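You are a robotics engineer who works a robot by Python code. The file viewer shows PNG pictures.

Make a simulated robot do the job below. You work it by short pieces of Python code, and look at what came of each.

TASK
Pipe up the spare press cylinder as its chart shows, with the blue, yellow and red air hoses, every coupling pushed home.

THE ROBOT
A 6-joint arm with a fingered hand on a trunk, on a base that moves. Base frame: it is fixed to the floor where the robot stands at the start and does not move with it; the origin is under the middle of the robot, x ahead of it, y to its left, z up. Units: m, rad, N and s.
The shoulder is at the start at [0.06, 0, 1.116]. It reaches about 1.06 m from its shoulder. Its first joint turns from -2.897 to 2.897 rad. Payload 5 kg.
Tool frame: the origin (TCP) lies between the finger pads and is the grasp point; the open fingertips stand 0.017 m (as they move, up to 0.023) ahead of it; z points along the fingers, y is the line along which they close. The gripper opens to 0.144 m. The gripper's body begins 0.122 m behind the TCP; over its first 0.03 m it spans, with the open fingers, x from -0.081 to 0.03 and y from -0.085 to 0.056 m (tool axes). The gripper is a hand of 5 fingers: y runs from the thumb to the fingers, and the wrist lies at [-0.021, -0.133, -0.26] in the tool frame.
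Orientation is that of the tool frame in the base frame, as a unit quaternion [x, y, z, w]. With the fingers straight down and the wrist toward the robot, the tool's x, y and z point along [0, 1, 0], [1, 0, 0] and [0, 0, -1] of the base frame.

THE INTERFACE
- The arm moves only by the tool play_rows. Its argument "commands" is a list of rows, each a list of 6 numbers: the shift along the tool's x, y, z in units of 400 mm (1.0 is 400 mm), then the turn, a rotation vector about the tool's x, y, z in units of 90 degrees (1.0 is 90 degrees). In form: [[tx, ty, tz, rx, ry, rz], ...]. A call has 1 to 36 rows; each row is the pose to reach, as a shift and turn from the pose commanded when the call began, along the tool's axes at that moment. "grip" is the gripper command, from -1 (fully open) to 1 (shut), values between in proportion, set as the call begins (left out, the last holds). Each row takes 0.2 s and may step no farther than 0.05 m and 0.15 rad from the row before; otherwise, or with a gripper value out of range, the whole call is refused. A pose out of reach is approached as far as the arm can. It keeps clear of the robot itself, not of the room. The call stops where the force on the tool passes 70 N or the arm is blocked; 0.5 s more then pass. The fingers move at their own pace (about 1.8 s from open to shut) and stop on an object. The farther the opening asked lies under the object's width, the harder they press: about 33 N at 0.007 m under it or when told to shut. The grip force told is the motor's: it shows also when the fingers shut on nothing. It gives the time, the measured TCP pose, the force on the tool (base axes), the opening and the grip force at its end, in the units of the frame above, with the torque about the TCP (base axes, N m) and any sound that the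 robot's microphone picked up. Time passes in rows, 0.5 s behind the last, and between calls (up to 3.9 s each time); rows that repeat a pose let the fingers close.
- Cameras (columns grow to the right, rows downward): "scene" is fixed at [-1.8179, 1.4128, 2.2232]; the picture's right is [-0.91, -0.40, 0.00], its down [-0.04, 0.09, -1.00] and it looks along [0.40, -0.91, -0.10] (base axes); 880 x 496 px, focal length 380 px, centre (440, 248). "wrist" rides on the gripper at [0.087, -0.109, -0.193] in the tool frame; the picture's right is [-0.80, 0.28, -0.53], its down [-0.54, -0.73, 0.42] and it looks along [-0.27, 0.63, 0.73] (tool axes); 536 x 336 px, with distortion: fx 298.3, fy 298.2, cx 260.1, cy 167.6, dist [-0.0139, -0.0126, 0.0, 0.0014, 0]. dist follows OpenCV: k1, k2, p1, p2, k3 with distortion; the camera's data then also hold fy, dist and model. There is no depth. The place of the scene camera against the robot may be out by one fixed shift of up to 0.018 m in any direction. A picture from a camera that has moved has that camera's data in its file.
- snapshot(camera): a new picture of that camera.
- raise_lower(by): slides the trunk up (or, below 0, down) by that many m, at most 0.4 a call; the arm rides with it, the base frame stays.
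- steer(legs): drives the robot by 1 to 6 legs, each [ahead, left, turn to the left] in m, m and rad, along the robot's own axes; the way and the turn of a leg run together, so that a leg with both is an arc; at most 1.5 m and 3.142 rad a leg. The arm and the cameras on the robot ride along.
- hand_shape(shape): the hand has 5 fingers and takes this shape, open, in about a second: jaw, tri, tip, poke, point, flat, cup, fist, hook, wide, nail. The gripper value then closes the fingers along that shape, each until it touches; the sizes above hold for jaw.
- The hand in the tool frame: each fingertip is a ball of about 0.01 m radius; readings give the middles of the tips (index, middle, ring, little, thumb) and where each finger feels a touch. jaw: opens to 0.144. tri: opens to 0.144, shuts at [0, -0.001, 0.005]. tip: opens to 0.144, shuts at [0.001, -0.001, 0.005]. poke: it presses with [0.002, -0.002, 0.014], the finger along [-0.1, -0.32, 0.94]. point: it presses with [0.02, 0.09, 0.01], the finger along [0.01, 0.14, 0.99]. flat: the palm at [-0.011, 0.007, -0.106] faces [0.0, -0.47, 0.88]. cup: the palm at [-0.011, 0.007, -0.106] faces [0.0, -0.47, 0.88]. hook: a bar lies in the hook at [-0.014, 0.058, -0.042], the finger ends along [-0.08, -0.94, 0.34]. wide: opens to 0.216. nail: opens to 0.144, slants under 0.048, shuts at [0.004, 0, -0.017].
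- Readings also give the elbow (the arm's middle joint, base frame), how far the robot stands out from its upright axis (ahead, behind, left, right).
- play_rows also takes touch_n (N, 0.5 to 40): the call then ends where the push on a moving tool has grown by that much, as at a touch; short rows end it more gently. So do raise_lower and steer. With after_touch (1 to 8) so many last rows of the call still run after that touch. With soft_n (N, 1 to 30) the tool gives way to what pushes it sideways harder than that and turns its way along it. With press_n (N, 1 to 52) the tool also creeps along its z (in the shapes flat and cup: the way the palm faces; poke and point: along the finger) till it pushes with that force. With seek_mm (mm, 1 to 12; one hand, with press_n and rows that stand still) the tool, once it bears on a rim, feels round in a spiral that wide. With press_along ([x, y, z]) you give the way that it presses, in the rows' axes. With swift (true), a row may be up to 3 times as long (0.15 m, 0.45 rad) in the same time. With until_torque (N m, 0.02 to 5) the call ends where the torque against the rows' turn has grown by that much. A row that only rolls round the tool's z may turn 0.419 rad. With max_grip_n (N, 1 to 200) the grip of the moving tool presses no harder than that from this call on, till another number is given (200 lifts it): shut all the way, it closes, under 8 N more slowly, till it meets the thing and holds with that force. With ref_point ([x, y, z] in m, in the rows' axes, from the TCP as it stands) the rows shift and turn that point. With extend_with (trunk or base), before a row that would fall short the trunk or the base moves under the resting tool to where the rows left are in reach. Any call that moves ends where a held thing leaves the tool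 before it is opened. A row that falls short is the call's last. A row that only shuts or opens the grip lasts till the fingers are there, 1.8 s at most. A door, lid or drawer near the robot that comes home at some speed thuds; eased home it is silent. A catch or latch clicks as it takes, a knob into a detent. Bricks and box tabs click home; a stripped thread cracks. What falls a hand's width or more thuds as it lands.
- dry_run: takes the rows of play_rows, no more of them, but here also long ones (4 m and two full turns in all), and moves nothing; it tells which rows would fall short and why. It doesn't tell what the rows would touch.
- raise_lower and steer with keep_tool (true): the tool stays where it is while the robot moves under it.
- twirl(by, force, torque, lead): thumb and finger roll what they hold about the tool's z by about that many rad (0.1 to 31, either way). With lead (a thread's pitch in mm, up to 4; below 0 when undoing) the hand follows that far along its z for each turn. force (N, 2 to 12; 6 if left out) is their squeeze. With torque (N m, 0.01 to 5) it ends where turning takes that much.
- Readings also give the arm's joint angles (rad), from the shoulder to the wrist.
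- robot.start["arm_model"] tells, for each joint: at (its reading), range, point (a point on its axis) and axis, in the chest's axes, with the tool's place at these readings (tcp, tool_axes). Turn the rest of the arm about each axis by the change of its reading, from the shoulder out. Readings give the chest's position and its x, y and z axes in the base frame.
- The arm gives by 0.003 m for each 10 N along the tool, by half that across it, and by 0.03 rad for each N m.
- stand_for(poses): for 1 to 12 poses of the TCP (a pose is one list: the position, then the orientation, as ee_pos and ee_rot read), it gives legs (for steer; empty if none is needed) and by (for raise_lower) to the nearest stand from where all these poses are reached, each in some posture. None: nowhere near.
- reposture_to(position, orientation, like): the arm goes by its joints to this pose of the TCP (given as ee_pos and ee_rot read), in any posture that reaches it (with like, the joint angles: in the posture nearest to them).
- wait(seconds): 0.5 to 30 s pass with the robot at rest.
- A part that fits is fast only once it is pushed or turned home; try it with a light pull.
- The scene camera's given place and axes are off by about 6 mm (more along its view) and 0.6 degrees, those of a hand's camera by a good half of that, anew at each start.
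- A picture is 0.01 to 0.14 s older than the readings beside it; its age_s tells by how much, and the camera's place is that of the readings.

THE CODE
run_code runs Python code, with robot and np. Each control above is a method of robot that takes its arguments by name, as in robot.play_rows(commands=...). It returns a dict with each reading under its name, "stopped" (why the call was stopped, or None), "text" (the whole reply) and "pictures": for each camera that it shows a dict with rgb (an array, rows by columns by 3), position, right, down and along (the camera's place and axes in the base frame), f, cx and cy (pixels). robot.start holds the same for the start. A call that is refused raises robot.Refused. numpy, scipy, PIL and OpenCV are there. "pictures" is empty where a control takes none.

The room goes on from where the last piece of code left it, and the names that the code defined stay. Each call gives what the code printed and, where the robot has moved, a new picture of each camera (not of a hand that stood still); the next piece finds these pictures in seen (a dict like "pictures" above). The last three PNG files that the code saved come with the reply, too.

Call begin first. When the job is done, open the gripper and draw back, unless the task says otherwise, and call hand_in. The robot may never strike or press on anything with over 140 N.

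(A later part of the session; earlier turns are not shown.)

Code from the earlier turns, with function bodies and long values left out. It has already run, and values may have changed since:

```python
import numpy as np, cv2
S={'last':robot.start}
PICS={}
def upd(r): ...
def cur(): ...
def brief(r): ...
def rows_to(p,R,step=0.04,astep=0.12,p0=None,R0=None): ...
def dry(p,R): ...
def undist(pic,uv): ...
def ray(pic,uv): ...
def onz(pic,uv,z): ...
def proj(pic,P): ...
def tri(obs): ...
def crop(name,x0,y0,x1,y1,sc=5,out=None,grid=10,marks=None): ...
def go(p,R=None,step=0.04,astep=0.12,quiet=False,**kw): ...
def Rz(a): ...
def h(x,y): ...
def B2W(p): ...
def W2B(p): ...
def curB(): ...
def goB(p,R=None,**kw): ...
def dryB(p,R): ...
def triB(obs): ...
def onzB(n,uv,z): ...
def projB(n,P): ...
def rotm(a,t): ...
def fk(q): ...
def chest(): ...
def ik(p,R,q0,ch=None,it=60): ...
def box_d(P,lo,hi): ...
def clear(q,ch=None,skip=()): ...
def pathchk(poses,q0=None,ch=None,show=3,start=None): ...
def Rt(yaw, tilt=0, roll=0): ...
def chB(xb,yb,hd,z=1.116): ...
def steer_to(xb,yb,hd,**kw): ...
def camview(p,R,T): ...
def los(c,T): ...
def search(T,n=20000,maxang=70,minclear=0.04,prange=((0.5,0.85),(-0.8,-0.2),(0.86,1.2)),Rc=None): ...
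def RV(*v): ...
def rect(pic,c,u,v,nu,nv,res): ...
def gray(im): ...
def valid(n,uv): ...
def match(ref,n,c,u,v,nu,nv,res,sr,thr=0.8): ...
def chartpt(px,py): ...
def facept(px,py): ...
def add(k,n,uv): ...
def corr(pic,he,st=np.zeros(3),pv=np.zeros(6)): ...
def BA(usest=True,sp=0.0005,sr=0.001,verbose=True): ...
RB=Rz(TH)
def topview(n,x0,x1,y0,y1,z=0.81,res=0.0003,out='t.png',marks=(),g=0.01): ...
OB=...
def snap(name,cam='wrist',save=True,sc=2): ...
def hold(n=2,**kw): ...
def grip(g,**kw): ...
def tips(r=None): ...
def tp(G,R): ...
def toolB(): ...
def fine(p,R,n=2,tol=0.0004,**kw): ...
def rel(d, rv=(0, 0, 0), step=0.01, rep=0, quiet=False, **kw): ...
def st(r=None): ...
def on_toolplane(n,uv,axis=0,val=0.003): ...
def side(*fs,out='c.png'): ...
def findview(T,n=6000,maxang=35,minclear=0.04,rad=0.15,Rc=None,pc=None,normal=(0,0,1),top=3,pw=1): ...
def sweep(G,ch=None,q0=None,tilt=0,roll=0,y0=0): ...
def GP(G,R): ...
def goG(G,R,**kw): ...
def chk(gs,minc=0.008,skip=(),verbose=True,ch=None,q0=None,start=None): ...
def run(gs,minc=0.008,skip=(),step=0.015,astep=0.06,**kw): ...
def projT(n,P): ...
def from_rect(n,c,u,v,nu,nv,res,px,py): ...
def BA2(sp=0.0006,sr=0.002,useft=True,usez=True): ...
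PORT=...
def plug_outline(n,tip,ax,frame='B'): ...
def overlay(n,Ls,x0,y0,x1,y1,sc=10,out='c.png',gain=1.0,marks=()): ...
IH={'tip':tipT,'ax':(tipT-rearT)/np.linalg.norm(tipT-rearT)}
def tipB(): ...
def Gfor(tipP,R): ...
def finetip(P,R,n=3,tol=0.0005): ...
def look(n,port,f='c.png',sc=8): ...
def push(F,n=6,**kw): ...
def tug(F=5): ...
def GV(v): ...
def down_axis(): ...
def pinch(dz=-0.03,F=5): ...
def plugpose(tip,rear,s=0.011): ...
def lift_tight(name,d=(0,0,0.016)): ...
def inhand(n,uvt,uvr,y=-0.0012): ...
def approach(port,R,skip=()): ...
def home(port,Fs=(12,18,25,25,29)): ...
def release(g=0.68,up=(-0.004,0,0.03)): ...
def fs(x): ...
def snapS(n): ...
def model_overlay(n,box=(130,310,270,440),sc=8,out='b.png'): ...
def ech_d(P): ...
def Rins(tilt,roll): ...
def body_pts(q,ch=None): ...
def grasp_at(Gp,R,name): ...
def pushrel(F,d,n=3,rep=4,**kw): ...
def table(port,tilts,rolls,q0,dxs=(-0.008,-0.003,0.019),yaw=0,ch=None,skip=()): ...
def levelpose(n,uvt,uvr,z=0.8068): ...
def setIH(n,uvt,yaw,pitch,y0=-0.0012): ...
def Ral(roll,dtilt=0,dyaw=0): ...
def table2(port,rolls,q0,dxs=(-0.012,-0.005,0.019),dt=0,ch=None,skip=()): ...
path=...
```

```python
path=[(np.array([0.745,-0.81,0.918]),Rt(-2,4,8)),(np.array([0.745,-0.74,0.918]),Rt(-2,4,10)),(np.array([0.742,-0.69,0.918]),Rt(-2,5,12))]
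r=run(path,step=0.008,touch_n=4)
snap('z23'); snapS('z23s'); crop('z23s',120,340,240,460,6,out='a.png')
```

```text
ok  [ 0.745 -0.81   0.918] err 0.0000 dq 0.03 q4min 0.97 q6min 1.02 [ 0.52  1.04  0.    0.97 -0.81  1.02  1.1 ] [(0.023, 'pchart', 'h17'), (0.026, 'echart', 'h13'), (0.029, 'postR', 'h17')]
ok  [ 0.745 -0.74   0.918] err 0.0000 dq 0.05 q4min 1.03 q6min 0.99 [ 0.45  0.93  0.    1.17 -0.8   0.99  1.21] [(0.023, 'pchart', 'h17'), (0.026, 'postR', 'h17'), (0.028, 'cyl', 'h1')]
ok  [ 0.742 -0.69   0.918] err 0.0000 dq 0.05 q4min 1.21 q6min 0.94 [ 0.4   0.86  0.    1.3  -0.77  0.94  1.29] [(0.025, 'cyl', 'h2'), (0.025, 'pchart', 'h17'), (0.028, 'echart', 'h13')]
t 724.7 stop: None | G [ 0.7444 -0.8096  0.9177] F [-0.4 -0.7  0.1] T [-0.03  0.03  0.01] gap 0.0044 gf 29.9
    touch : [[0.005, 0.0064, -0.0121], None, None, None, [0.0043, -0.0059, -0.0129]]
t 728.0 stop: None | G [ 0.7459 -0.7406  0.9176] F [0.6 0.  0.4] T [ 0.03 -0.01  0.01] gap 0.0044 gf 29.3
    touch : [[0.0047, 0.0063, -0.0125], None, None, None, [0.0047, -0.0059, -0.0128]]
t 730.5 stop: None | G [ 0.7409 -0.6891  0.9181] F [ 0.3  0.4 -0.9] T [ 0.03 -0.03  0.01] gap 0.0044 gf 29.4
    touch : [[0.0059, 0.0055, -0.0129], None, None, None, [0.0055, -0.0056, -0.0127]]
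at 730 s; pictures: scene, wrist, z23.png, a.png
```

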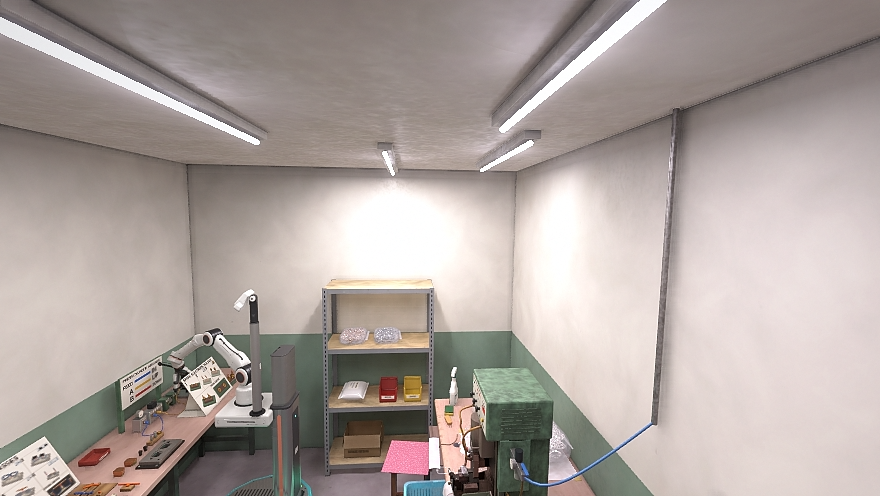

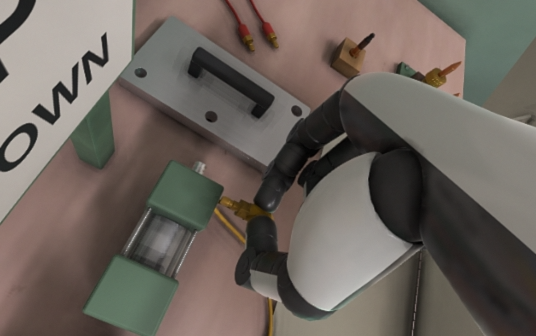

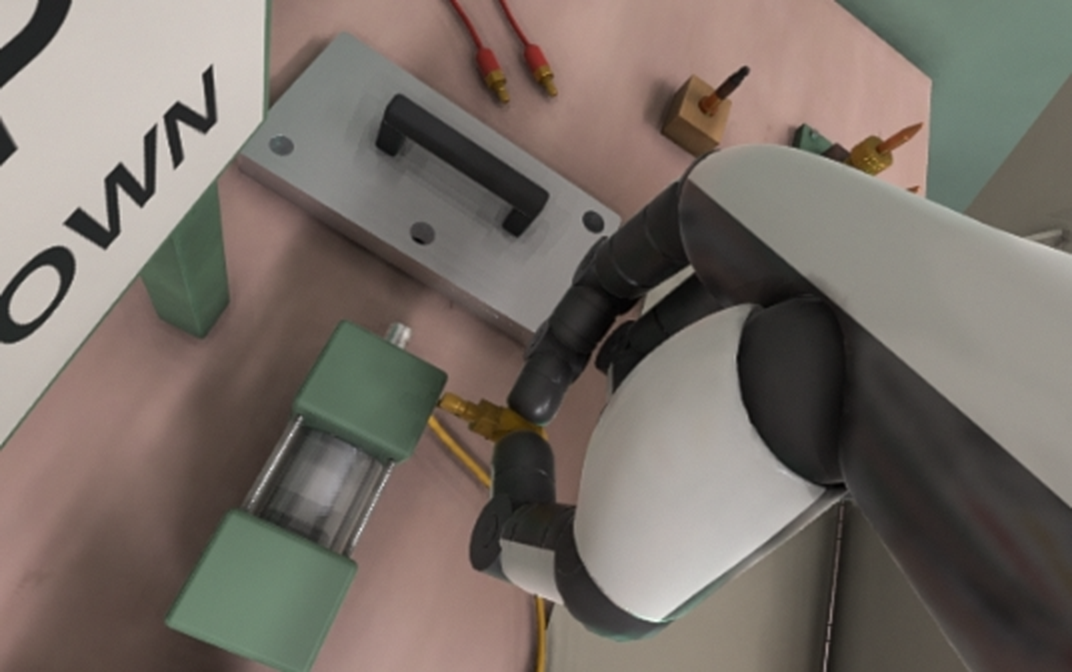

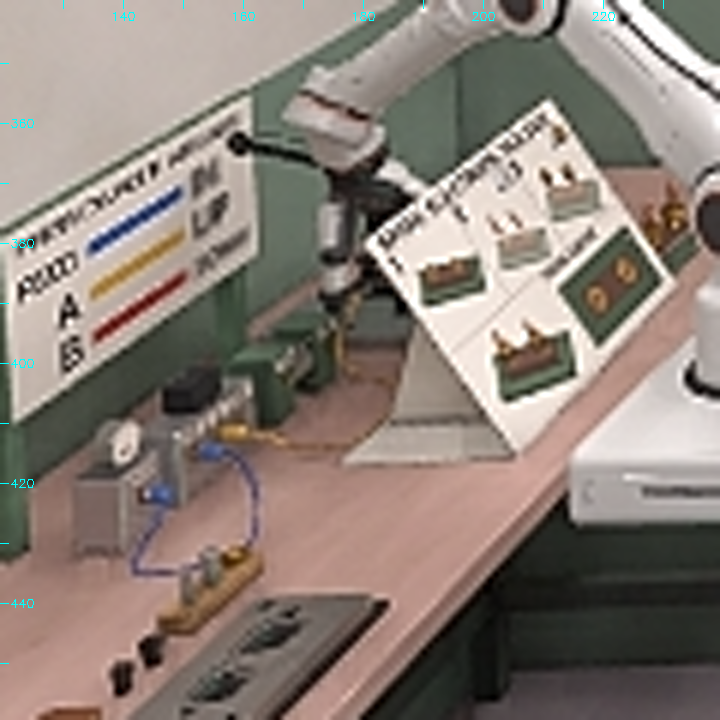

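```python
path=[(np.array([0.73,-0.62,0.915]),Rt(-2,5,12)),(np.array([0.722,-0.60,0.865]),Rt(-2,5,12)),(np.array([0.722,-0.689,0.86]),Rt(-2,6,15))]
r=run(path,step=0.008,touch_n=4)
snap('z24'); snapS('z24s'); crop('z24s',120,340,240,460,6,out='d.png');tips()
overlay('z24',plug_outline('z24',IH['tip'],IH['ax'],'T'),212,188,284,236,12,out='b.png',gain=1.8)
overlay('z24',[],212,188,284,236,12,out='a.png',gain=1.8);side('a.png','b.png')
```

```text
ok  [ 0.73  -0.62   0.915] err 0.0000 dq 0.05 q4min 1.35 q6min 0.90 [ 0.3   0.76  0.    1.48 -0.82  0.9   1.46] [(0.018, 'echart', 'h13'), (0.028, 'cyl', 'h2'), (0.034, 'pchart', 'h17')]
ok  [ 0.722 -0.6    0.865] err 0.0000 dq 0.05 q4min 1.50 q6min 0.82 [ 0.28  0.82  0.    1.53 -0.86  0.82  1.6 ] [(0.019, 'echart', 'wrist2'), (0.031, 'cyl', 'h2'), (0.036, 'valve', 'h6')]
ok  [ 0.722 -0.689  0.86 ] err 0.0000 dq 0.06 q4min 1.37 q6min 0.79 [ 0.43  0.9   0.    1.37 -0.71  0.79  1.34] [(0.015, 'echart', 'wrist2'), (0.034, 'cyl', 'h3'), (0.038, 'plate', 'h3')]
t 734.3 stop: None | G [ 0.7303 -0.621   0.9147] F [-0.4  0.5  0.4] T [-0.02 -0.01  0.03] gap 0.0044 gf 30.2
    touch : [[0.0053, 0.0061, -0.0117], None, None, None, [0.0044, -0.0058, -0.0126]]
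t 737.0 stop: None | G [ 0.7225 -0.5983  0.8656] F [0.1 0.5 0.5] T [-0.    0.01  0.  ] gap 0.0044 gf 29.3
    touch : [[0.0056, 0.0072, -0.0125], None, None, None, [0.0049, -0.0056, -0.0123]]
t 741.3 stop: None | G [ 0.7216 -0.691   0.8594] F [0.2 0.1 0.1] T [-0.03  0.01  0.  ] gap 0.0044 gf 29.5
    touch : [[0.005, 0.0059, -0.0121], None, None, None, [0.0045, -0.0055, -0.0123]]
gap 0.0044 gf 29.5 index [ 0.0065  0.0112 -0.0161] thumb [ 0.0038 -0.0133 -0.0179] mid [ 0.0052 -0.001  -0.017 ] {'touch': [[0.005, 0.0059, -0.0121], None, None, None, [0.0045, -0.0055, -0.0123]]}
at 741 s; pictures: scene, wrist, z24.png, d.png, c.png
```

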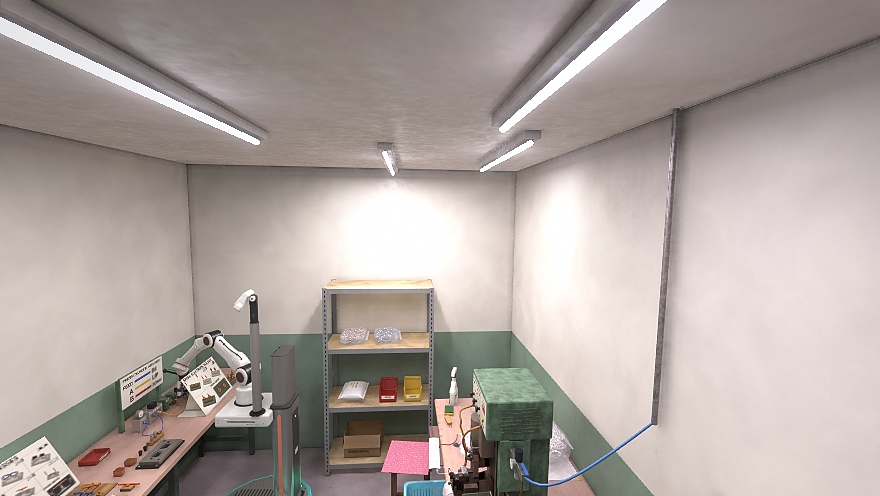

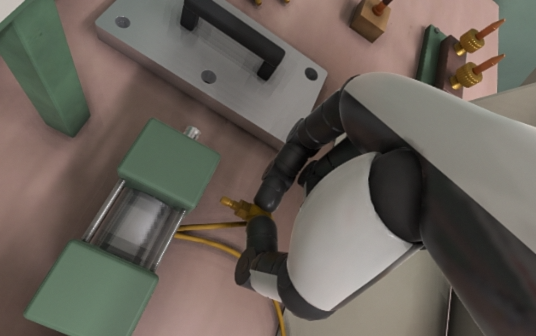

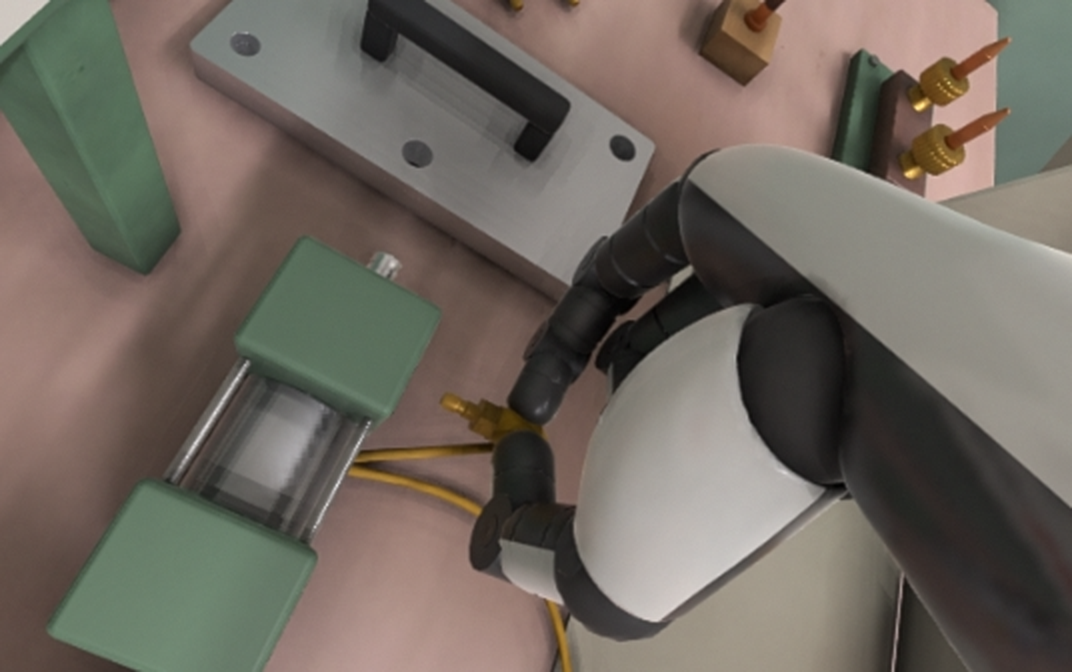

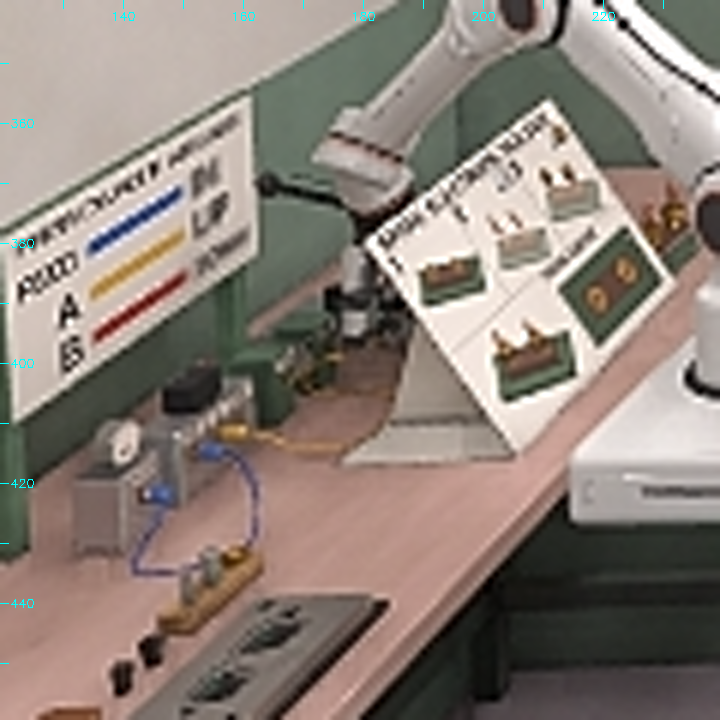

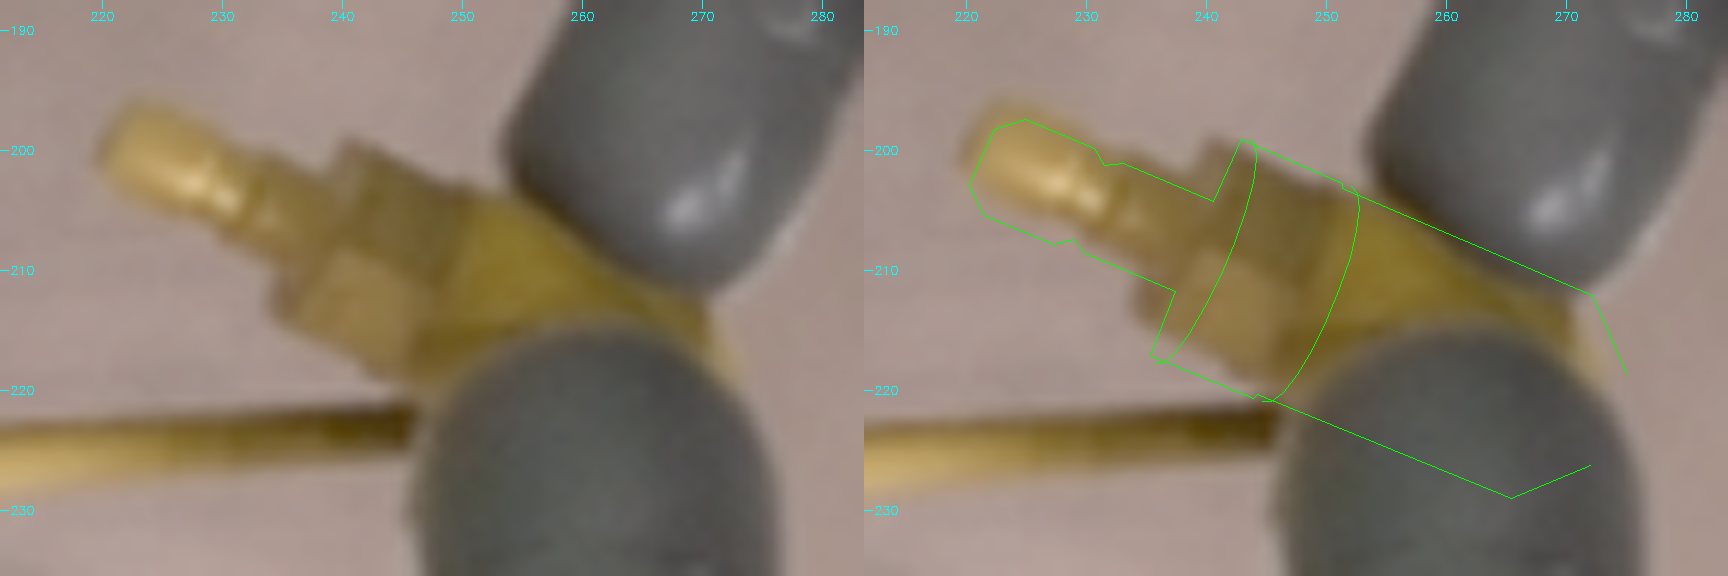

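```python
setIH('z24',(220.3,198.8),-4.5,7.5,y0=-0.0003)
overlay('z24',plug_outline('z24',IH['tip'],IH['ax'],'T'),212,188,284,236,12,out='d.png',gain=1.8)
RU=Ral(15)
approach('UP',RU)
look('z25','UP','a.png')
r=rel((0.016,0,0),step=0.0015,touch_n=2.5)
look('z26','UP','b.png');side('a.png','b.png')
```

```text
tip [ 0.0374 -0.0028 -0.0077] at pinch [ 0.0045 -0.0003 -0.012 ]
ok  [ 0.72  -0.688  0.857] err 0.0000 dq 0.02 q4min 1.37 q6min 0.80 [ 0.43  0.91  0.    1.38 -0.72  0.8   1.39] [(0.013, 'echart', 'wrist2'), (0.035, 'plate', 'h3'), (0.036, 'cyl', 'h6')]
ok  [ 0.729 -0.688  0.855] err 0.0000 dq 0.02 q4min 1.34 q6min 0.81 [ 0.42  0.93  0.    1.34 -0.72  0.82  1.38] [(0.017, 'echart', 'wrist2'), (0.027, 'cyl', 'h6'), (0.034, 'plate', 'h3')]
t 742.0 stop: None | G [ 0.7199 -0.6882  0.8568] F [ 0.2 -0.5 -0.1] T [-0.    0.01 -0.02] gap 0.0044 gf 30.2
    touch : [[0.0058, 0.0061, -0.0121], None, None, None, [0.0047, -0.0061, -0.0129]]
t 742.9 stop: None | G [ 0.7276 -0.6873  0.8559] F [ 0.7 -0.2  0.1] T [0.01 0.04 0.02] gap 0.0044 gf 30.2
    touch : [[0.0052, 0.0055, -0.0129], None, None, None, [0.0048, -0.0062, -0.0134]]
tip [ 0.7645 -0.6883  0.8498] err mm [-0.1 -0.7 -0.2] axis [ 1.    -0.002  0.005]
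tip-port mm [-6.1 -0.7 -0.2]
t 747.5 stop: stopped in row 10: the force on the tool changed by as much as was asked; the commanded pose now lies on the row's line, as far along as the tool got | G [ 0.74   -0.6864  0.8542] F [-0.6 -1.7 -0.3] T [-0.01  0.03 -0.06] gap 0.0045 gf 29.7
    touch : [[0.0049, 0.007, -0.0126], None, None, None, [0.0031, -0.0063, -0.0126]]
    stopped in row 10 : the force on the tool changed by as much as was asked; the commanded pose now lies on the row's line, as far along as the tool got
tip-port mm [ 3.7  0.2 -0.9]
at 747 s; pictures: scene, wrist, d.png, c.png
```

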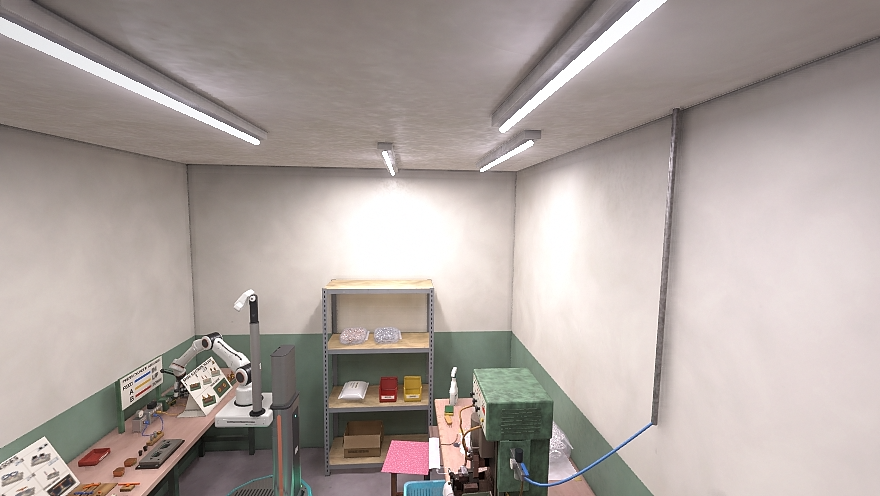

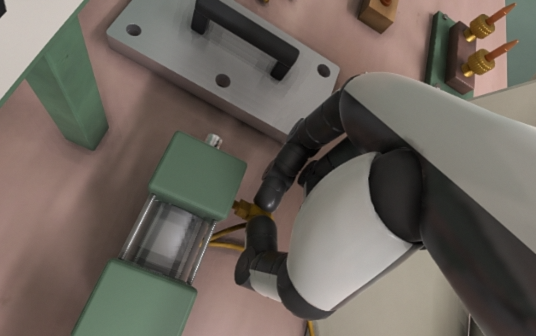

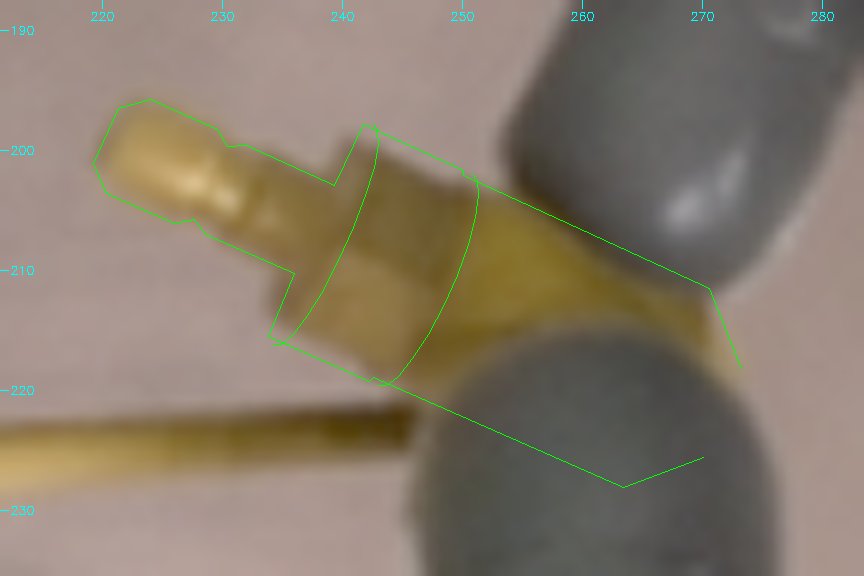

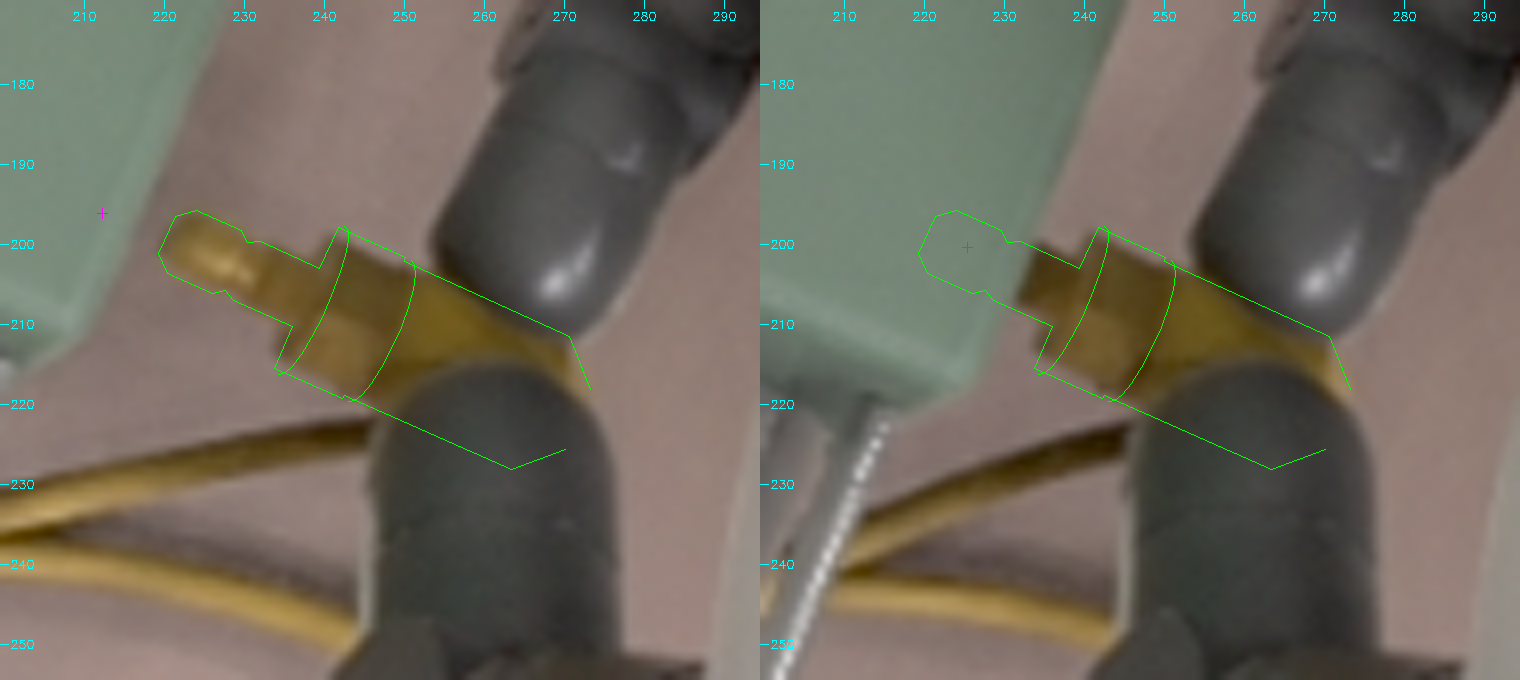

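```python
def home2(port,Fs=(6,12,18,23,25,27,28)):
    for F in Fs:
        f=W2B(S['last'].get('mean force') or S['last']['wrist_force'])
        d=np.array([0,np.clip(f[1]*0.0002,-0.0008,0.0008) if abs(f[1])>1.2 else 0,np.clip(f[2]*0.0003,-0.0012,0.0012) if abs(f[2])>1.2 else 0])
        r=rel(d,rep=6,press_n=F,press_along=list(curB()[1].inv().apply([1,0,0])),quiet=True)
        p,R=toolB();print(F,'F',W2B(r.get('mean force') or r['wrist_force']).round(1),'depth mm',((p+R.apply(IH['tip'])-PORT[port])*1000).round(1),'gap',r['finger_gap'],r.get('touch'),r.get('heard'),r['stopped'])
        if r.get('heard') or r['stopped'] or r['finger_gap']<0.002: break
    return r
r=home2('UP',(6,12,18))
look('z27','UP','c.png')
```

```text
6 F [-5.  -1.3  0.6] depth mm [ 5.5  0.3 -1.7] gap 0.0045 [[0.0055, 0.006, -0.0115], None, None, None, [0.004, -0.0061, -0.0129]] None None
12 F [-8.2 -1.   2.1] depth mm [10.4  0.5 -2. ] gap 0.0044 [[0.0045, 0.0064, -0.0118], None, None, None, [0.0026, -0.0056, -0.0129]] None None
18 F [-15.9  -1.7   2.4] depth mm [12.9 -1.9 -0.9] gap 0.0042 [[0.0038, 0.0064, -0.0117], None, None, None, [0.003, -0.0056, -0.0131]] None None
tip-port mm [12.9 -1.9 -0.9]
at 752 s; pictures: scene, wrist, c.png
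```

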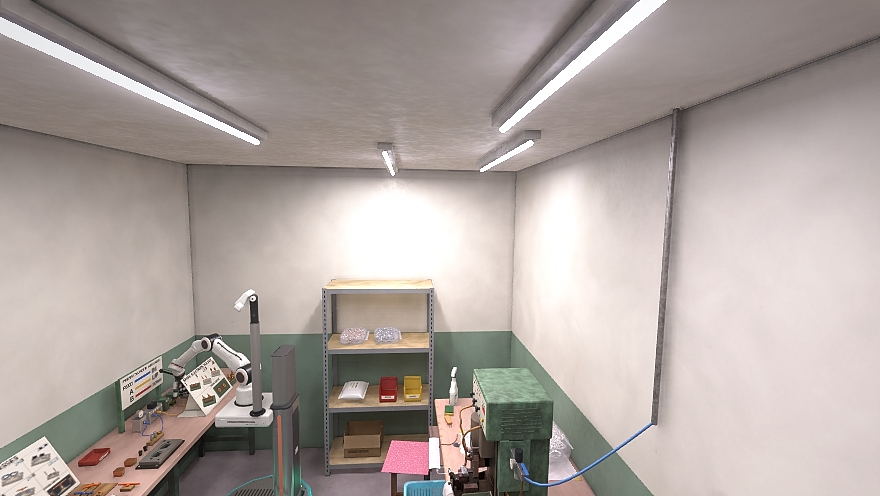

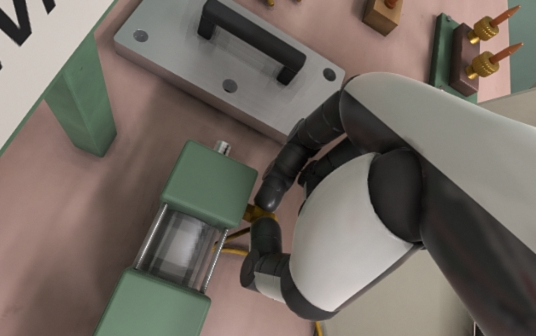

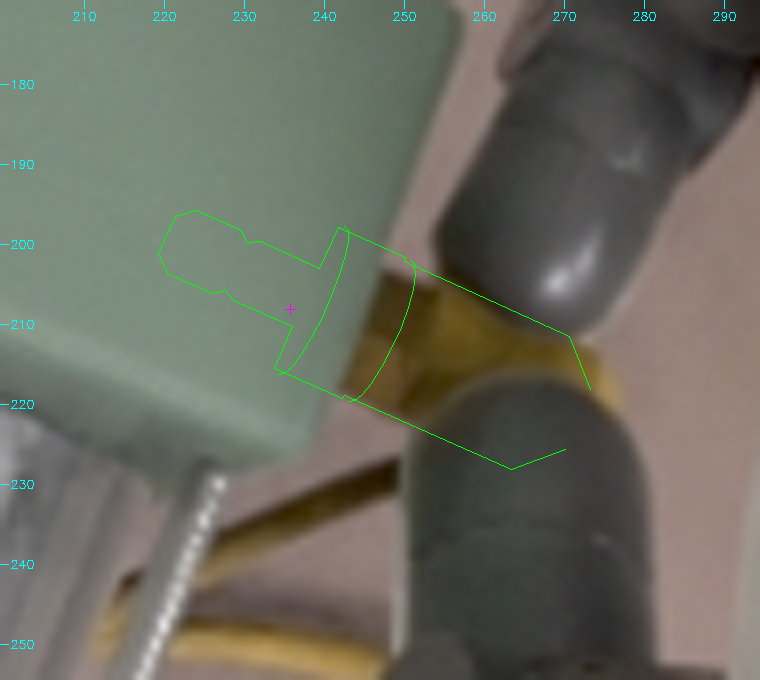

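```python
r=home2('UP',(23,25,27,28,29))
look('z28','UP','c.png')
```

```text
23 F [-19.7  -1.8   3. ] depth mm [15.8  0.1 -0.2] gap 0.0038 [[0.0036, 0.0064, -0.0127], None, None, None, [-0.0004, -0.0055, -0.0125]] None None
25 F [-21.9  -1.2   2.2] depth mm [21.7 -1.7  0.9] gap 0.0035 [[0.0032, 0.0063, -0.0102], None, None, None, [-0.0005, -0.0046, -0.0131]] snap None
tip-port mm [21.7 -1.7  0.9]
at 756 s; pictures: scene, wrist, c.png
```

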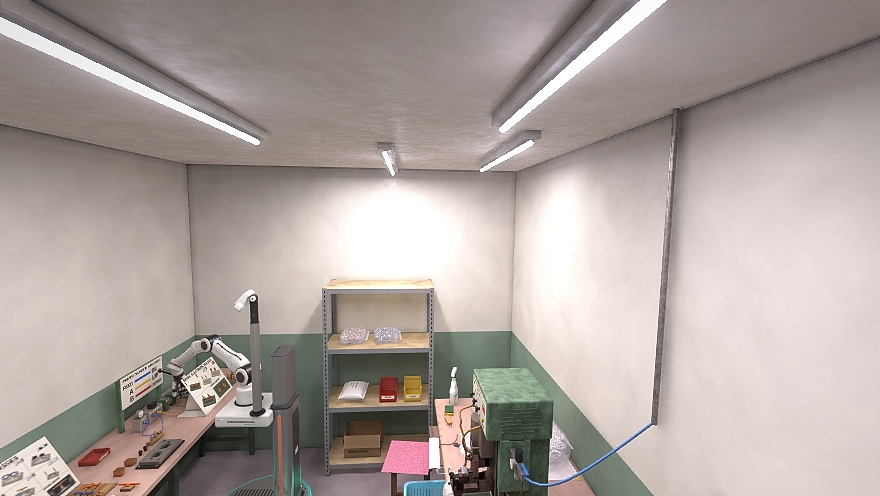

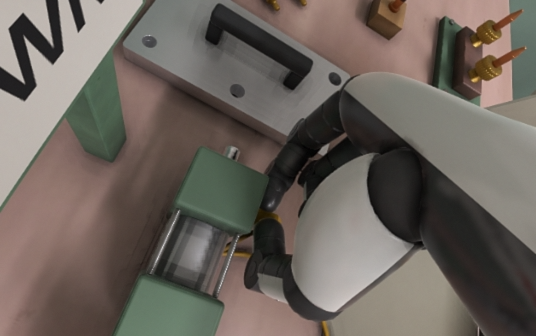

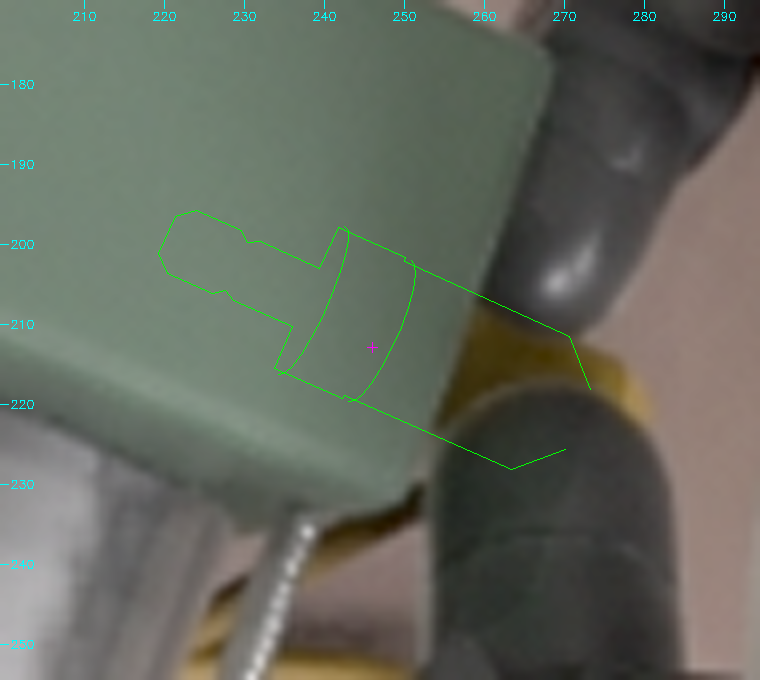

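```python
tug(5)
release(g=0.8,up=(-0.008,0,0.03))
OB['pUP']=([0.743,-0.695,0.842],[0.772,-0.680,0.858])
r=run([(np.array([0.733,-0.68,0.93]),Rt(-2,4,12))],step=0.012,minc=0.006,touch_n=5)
snap('z29')
```

```text
Fx -9.8 G [ 0.7562 -0.6881  0.856 ] None None
Fx -4.3 G [ 0.7551 -0.6885  0.8563] None None
Fx 1.4 G [ 0.7562 -0.6887  0.8549] None None
Fx 3.0 G [ 0.7543 -0.6873  0.8566] None None
Fx 5.4 G [ 0.754  -0.6871  0.8567] None None
gap 0.0151 gf 0.0 index [ 0.0038  0.0194 -0.0148] thumb [ 0.0032 -0.019  -0.0186] mid [ 0.0035  0.0002 -0.0167] {}
t 763.7 stop: None | G [ 0.746  -0.6879  0.8869] F [-0.4  0.  -0.5] T [-0.   -0.02  0.02] gap 0.0147 gf 0.0
ok  [ 0.733 -0.68   0.93 ] err 0.0000 dq 0.03 q4min 1.29 q6min 0.92 [ 0.39  0.82  0.    1.33 -0.78  0.97  1.28] [(0.018, 'cyl', 'h2'), (0.018, 'echart', 'h13'), (0.029, 'pUP', 'h0')]
t 765.9 stop: None | G [ 0.7312 -0.6796  0.9283] F [-1.1  0.1  0.4] T [-0.02 -0.02 -0.03] gap 0.0147 gf 0.0
at 766 s; pictures: scene, wrist, z29.png
```

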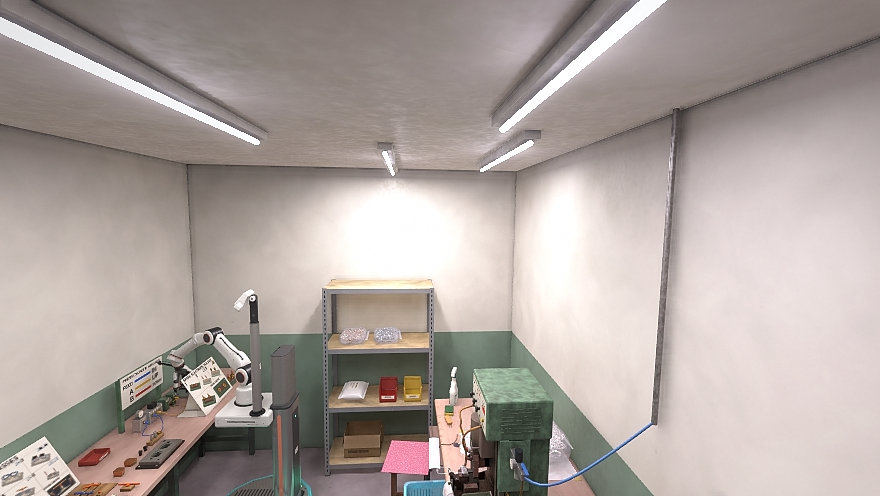

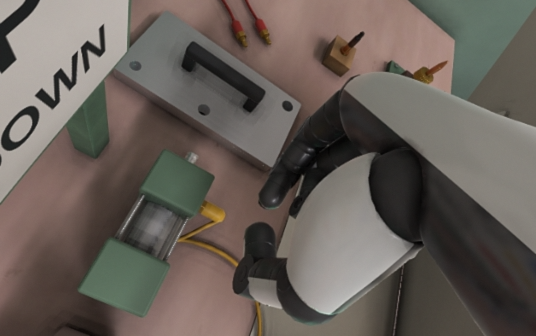

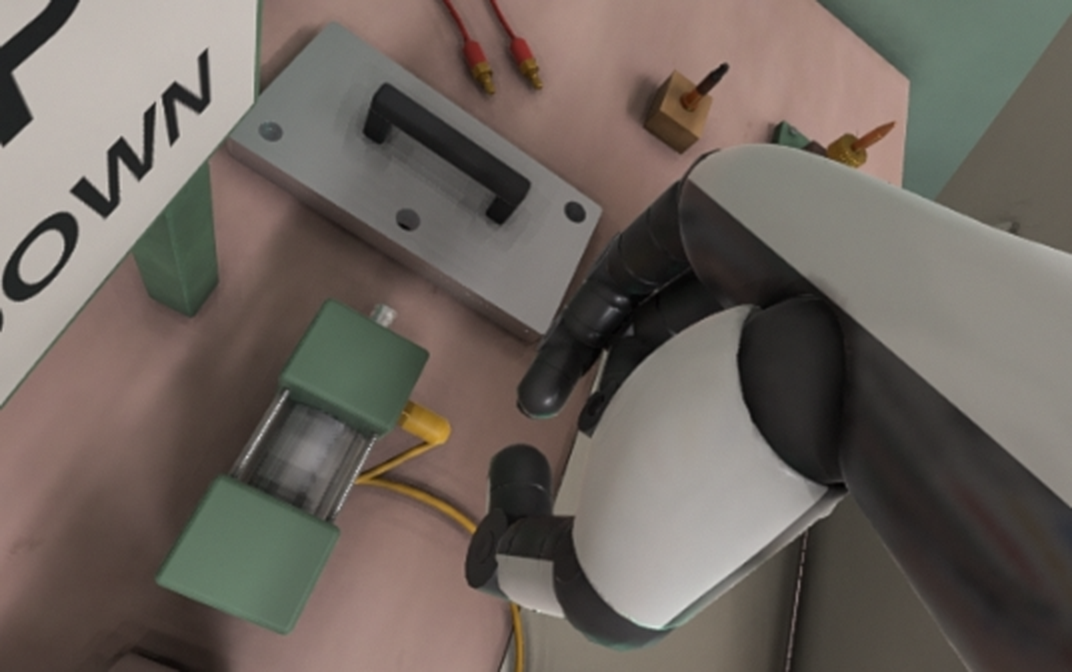

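```python
topview('z22',0.62,0.98,-1.22,-0.80,z=0.806,res=0.0005,out='a.png',g=0.02)
topview('z19',0.45,0.85,-1.25,-0.85,z=0.802,res=0.0005,out='b.png',g=0.02)
```

```text
at 766 s; pictures: a.png, b.png
```

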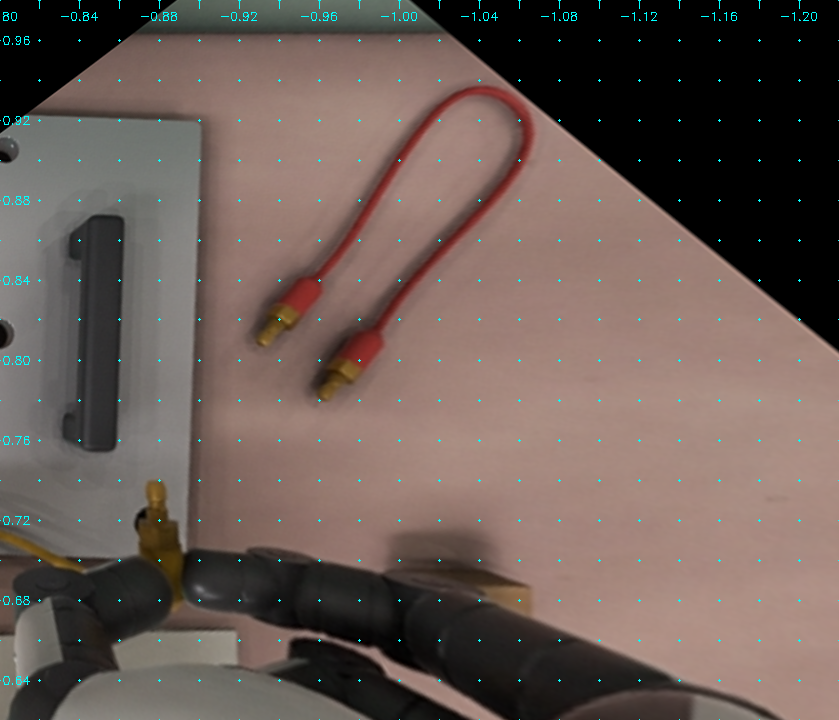

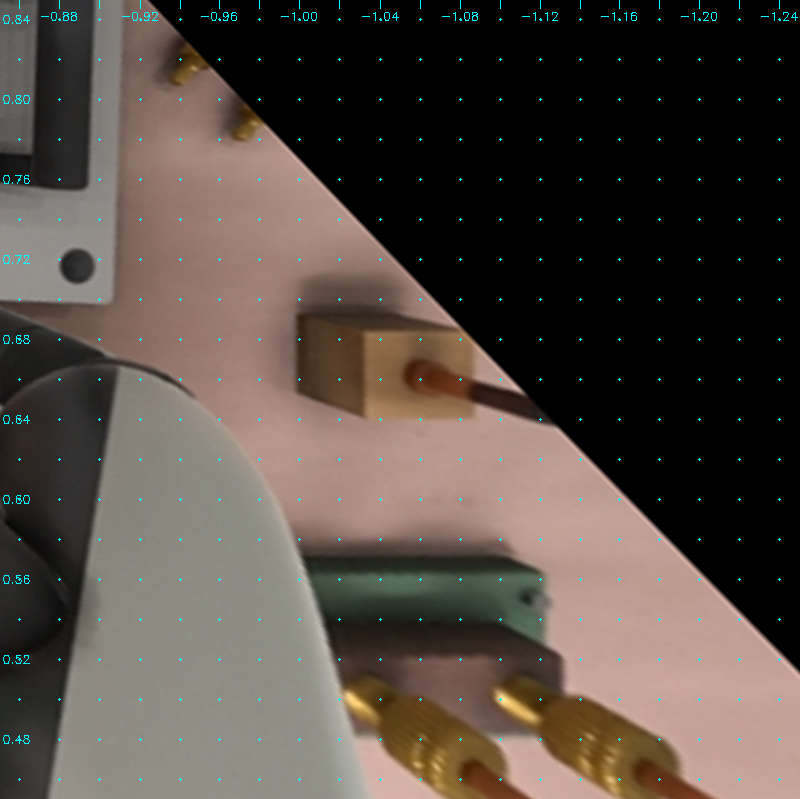

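```python
snapS('f0')
crop('f0',170,270,370,496,5,out='a.png')
print('shelf post',onzB('f0',(328,474),0.0),onzB('f0',(330,458),0.0),'corner',onzB('f0',(250,450),0))
print(W2B(PICS['f0']['position']))
print(S['last']['stands out'])
```

```text
shelf post [-0.2576 -0.982   0.    ] [-0.2302 -1.1955  0.    ] corner [ 0.531  -1.3514  0.    ]
[-0.9339  2.1194  2.2201]
[0.792, 0.319, 0.319, 0.41]
at 766 s; pictures: a.png
```

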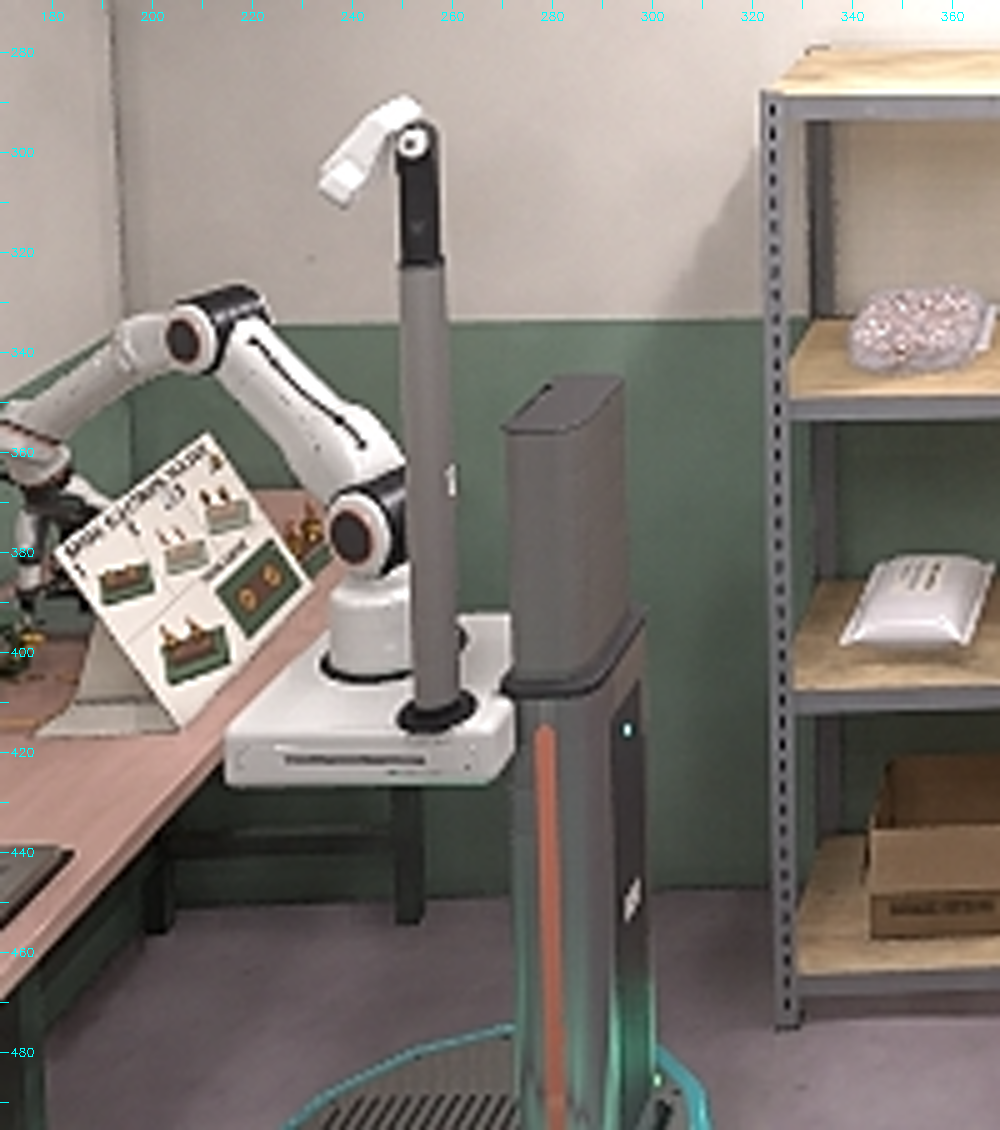

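```python
OB['pblock']=([0.652,-1.045,0.8],[0.694,-0.998,0.835]);OB['ppin']=([0.666,-1.028,0.8],[0.680,-1.012,0.90])
OB['holder']=([0.48,-1.11,0.8],[0.572,-0.93,0.93])
OB['plate']=([0.70,-0.895,0.8],[0.925,-0.775,0.823]);OB['handle']=([0.755,-0.85,0.8],[0.87,-0.825,0.862])
ch=chB(0.045,-0.75,-2,1.174)
q0=np.array([0.1,0.3,0,1.5,-1.1,1.5,1.1])
st0=(tp(np.array([0.66,-0.85,1.22]),Rt(20,6)),Rt(20,6))
q,e=ik(B2W(st0[0]),RB*st0[1],q0,ch);print(q,e)
chk([(np.array([0.72,-1.0,1.2]),Rt(70,6)),(np.array([0.76,-1.0,1.15]),Rt(120,6)),(np.array([0.80,-0.99,1.0]),Rt(140,6)),(np.array([0.807,-0.983,0.812]),Rt(140,6)),(np.array([0.79,-1.01,0.812]),Rt(140,6)),(np.array([0.79,-1.01,0.812]),Rt(110,6)),(np.array([0.79,-1.01,0.812]),Rt(90,6)),(np.array([0.79,-1.01,0.812]),Rt(160,6))],ch=ch,q0=q,start=st0,skip=('bench',))
```

```text
[-0.0532  0.0491  0.      1.7793 -1.0147  1.2765  1.1691] 1.6062703417082513e-06
ok  [ 0.72 -1.    1.2 ] err 0.0000 dq 0.13 q4min 1.57 q6min 0.75 [ 0.45  0.26  0.    1.57  0.05  0.81 -0.46] [(0.142, 'echart', 'h1'), (0.166, 'wall', 'h3'), (0.231, 'pchart', 'h1')]
ok  [ 0.76 -1.    1.15] err 0.0000 dq 0.09 q4min 1.04 q6min 0.83 [ 0.53  0.7   0.    1.04  0.23  1.46 -1.64] [(0.127, 'wall', 'h10'), (0.151, 'echart', 'h6'), (0.174, 'rwall', 'wrist')]
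ok  [ 0.8  -0.99  1.  ] err 0.0000 dq 0.07 q4min 0.63 q6min 1.47 [ 0.49  1.14  0.    0.63  0.17  1.66 -1.99] [(0.075, 'wall', 'h10'), (0.136, 'ppin', 'h6'), (0.145, 'echart', 'h6')]
ok  [ 0.807 -0.983  0.812] err 0.0000 dq 0.04 q4min 0.49 q6min 1.46 [ 0.47  1.47  0.    0.49  0.28  1.46 -2.03] [(0.027, 'plate', 'h3'), (0.066, 'pblock', 'h7'), (0.068, 'handle', 'h3')]
ok  [ 0.79  -1.01   0.812] err 0.0000 dq 0.02 q4min 0.50 q6min 1.47 [ 0.52  1.46  0.    0.51  0.26  1.49 -2.07] [(0.039, 'plate', 'h3'), (0.052, 'pblock', 'h6'), (0.059, 'ppin', 'h7')]
ok  [ 0.79  -1.01   0.812] err 0.0000 dq 0.11 q4min 0.61 q6min 0.84 [ 0.51  1.14  0.    1.13  0.69  0.84 -1.74] [(0.031, 'ppin', 'h7'), (0.034, 'pblock', 'h7'), (0.054, 'plate', 'h3')]
ok  [ 0.79  -1.01   0.812] err 0.0000 dq 0.06 q4min 1.18 q6min 0.49 [ 0.47  1.03  0.    1.36  0.96  0.49 -1.54] [(0.023, 'ppin', 'h7'), (0.03, 'pblock', 'h7'), (0.053, 'echart', 'h17')]
BAD [ 0.79  -1.01   0.812] err 0.0392 dq 0.22 q4min 0.13 q6min 0.54 [ 0.49  1.65  0.    0.13  0.    1.9  -2.37] [(0.024, 'ppin', 'h7'), (0.03, 'pblock', 'h7'), (0.03, 'plate', 'h3')]
at 766 s; pictures: none, as the robot has not moved
```

```python
r=run([(np.array([0.732,-0.66,1.02]),Rt(-2,4,8)),(np.array([0.725,-0.60,1.14]),Rt(0,4,4)),(np.array([0.64,-0.45,1.22]),Rt(20,6))],step=0.02)
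r=steer_to(0.05,-0.62,-2)
snapS('f1');crop('f1',170,270,370,496,4,out='a.png')
```

```text
ok  [ 0.732 -0.66   1.02 ] err 0.0000 dq 0.03 q4min 1.35 q6min 0.98 [ 0.33  0.67  0.    1.37 -0.87  1.11  1.27] [(0.013, 'echart', 'h11'), (0.036, 'pchart', 'h17'), (0.052, 'cyl', 'h2')]
ok  [ 0.725 -0.6    1.14 ] err 0.0000 dq 0.03 q4min 1.38 q6min 1.13 [ 0.22  0.47  0.    1.39 -0.98  1.33  1.19] [(0.027, 'echart', 'h10'), (0.064, 'pchart', 'h16'), (0.11, 'postR', 'h16')]
ok  [ 0.64 -0.45  1.22] err 0.0000 dq 0.05 q4min 1.44 q6min 1.23 [-0.01 -0.    0.    1.84 -1.    1.24  1.15] [(0.112, 'echart', 'h10'), (0.127, 'pchart', 'h3'), (0.131, 'postR', 'h3')]
t 767.3 stop: None | G [ 0.7343 -0.6598  1.0205] F [-0.2 -0.7  0.1] T [0.   0.   0.04] gap 0.0147 gf 0.1
t 769.2 stop: None | G [ 0.7257 -0.5993  1.14  ] F [ 1.1 -0.6 -0.5] T [0.03 0.04 0.  ] gap 0.0147 gf 0.0
t 771.7 stop: None | G [ 0.6393 -0.4498  1.221 ] F [ 0.3 -0.4  0.3] T [-0.03 -0.02 -0.03] gap 0.0147 gf 0.0
t 773.8 stop None pos [0.9212, -0.3436, 1.2036] rot [0.912, 0.408, 0.047, -0.025] F [-0.7, 0.5, 0.2] T [-0.03, -0.02, -0.02] gap 0.0147 gf 0.0 q [-0.007, -0.002, 0.0, 1.829, -0.991, 1.243, 1.14]
base [ 0.0489 -0.6129  0.    ] -1.9439414239821318 [0.641, 0.319, 0.319, 0.319] [0.3369, -0.5178, 1.1726]
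at 774 s; pictures: scene, wrist, a.png
```

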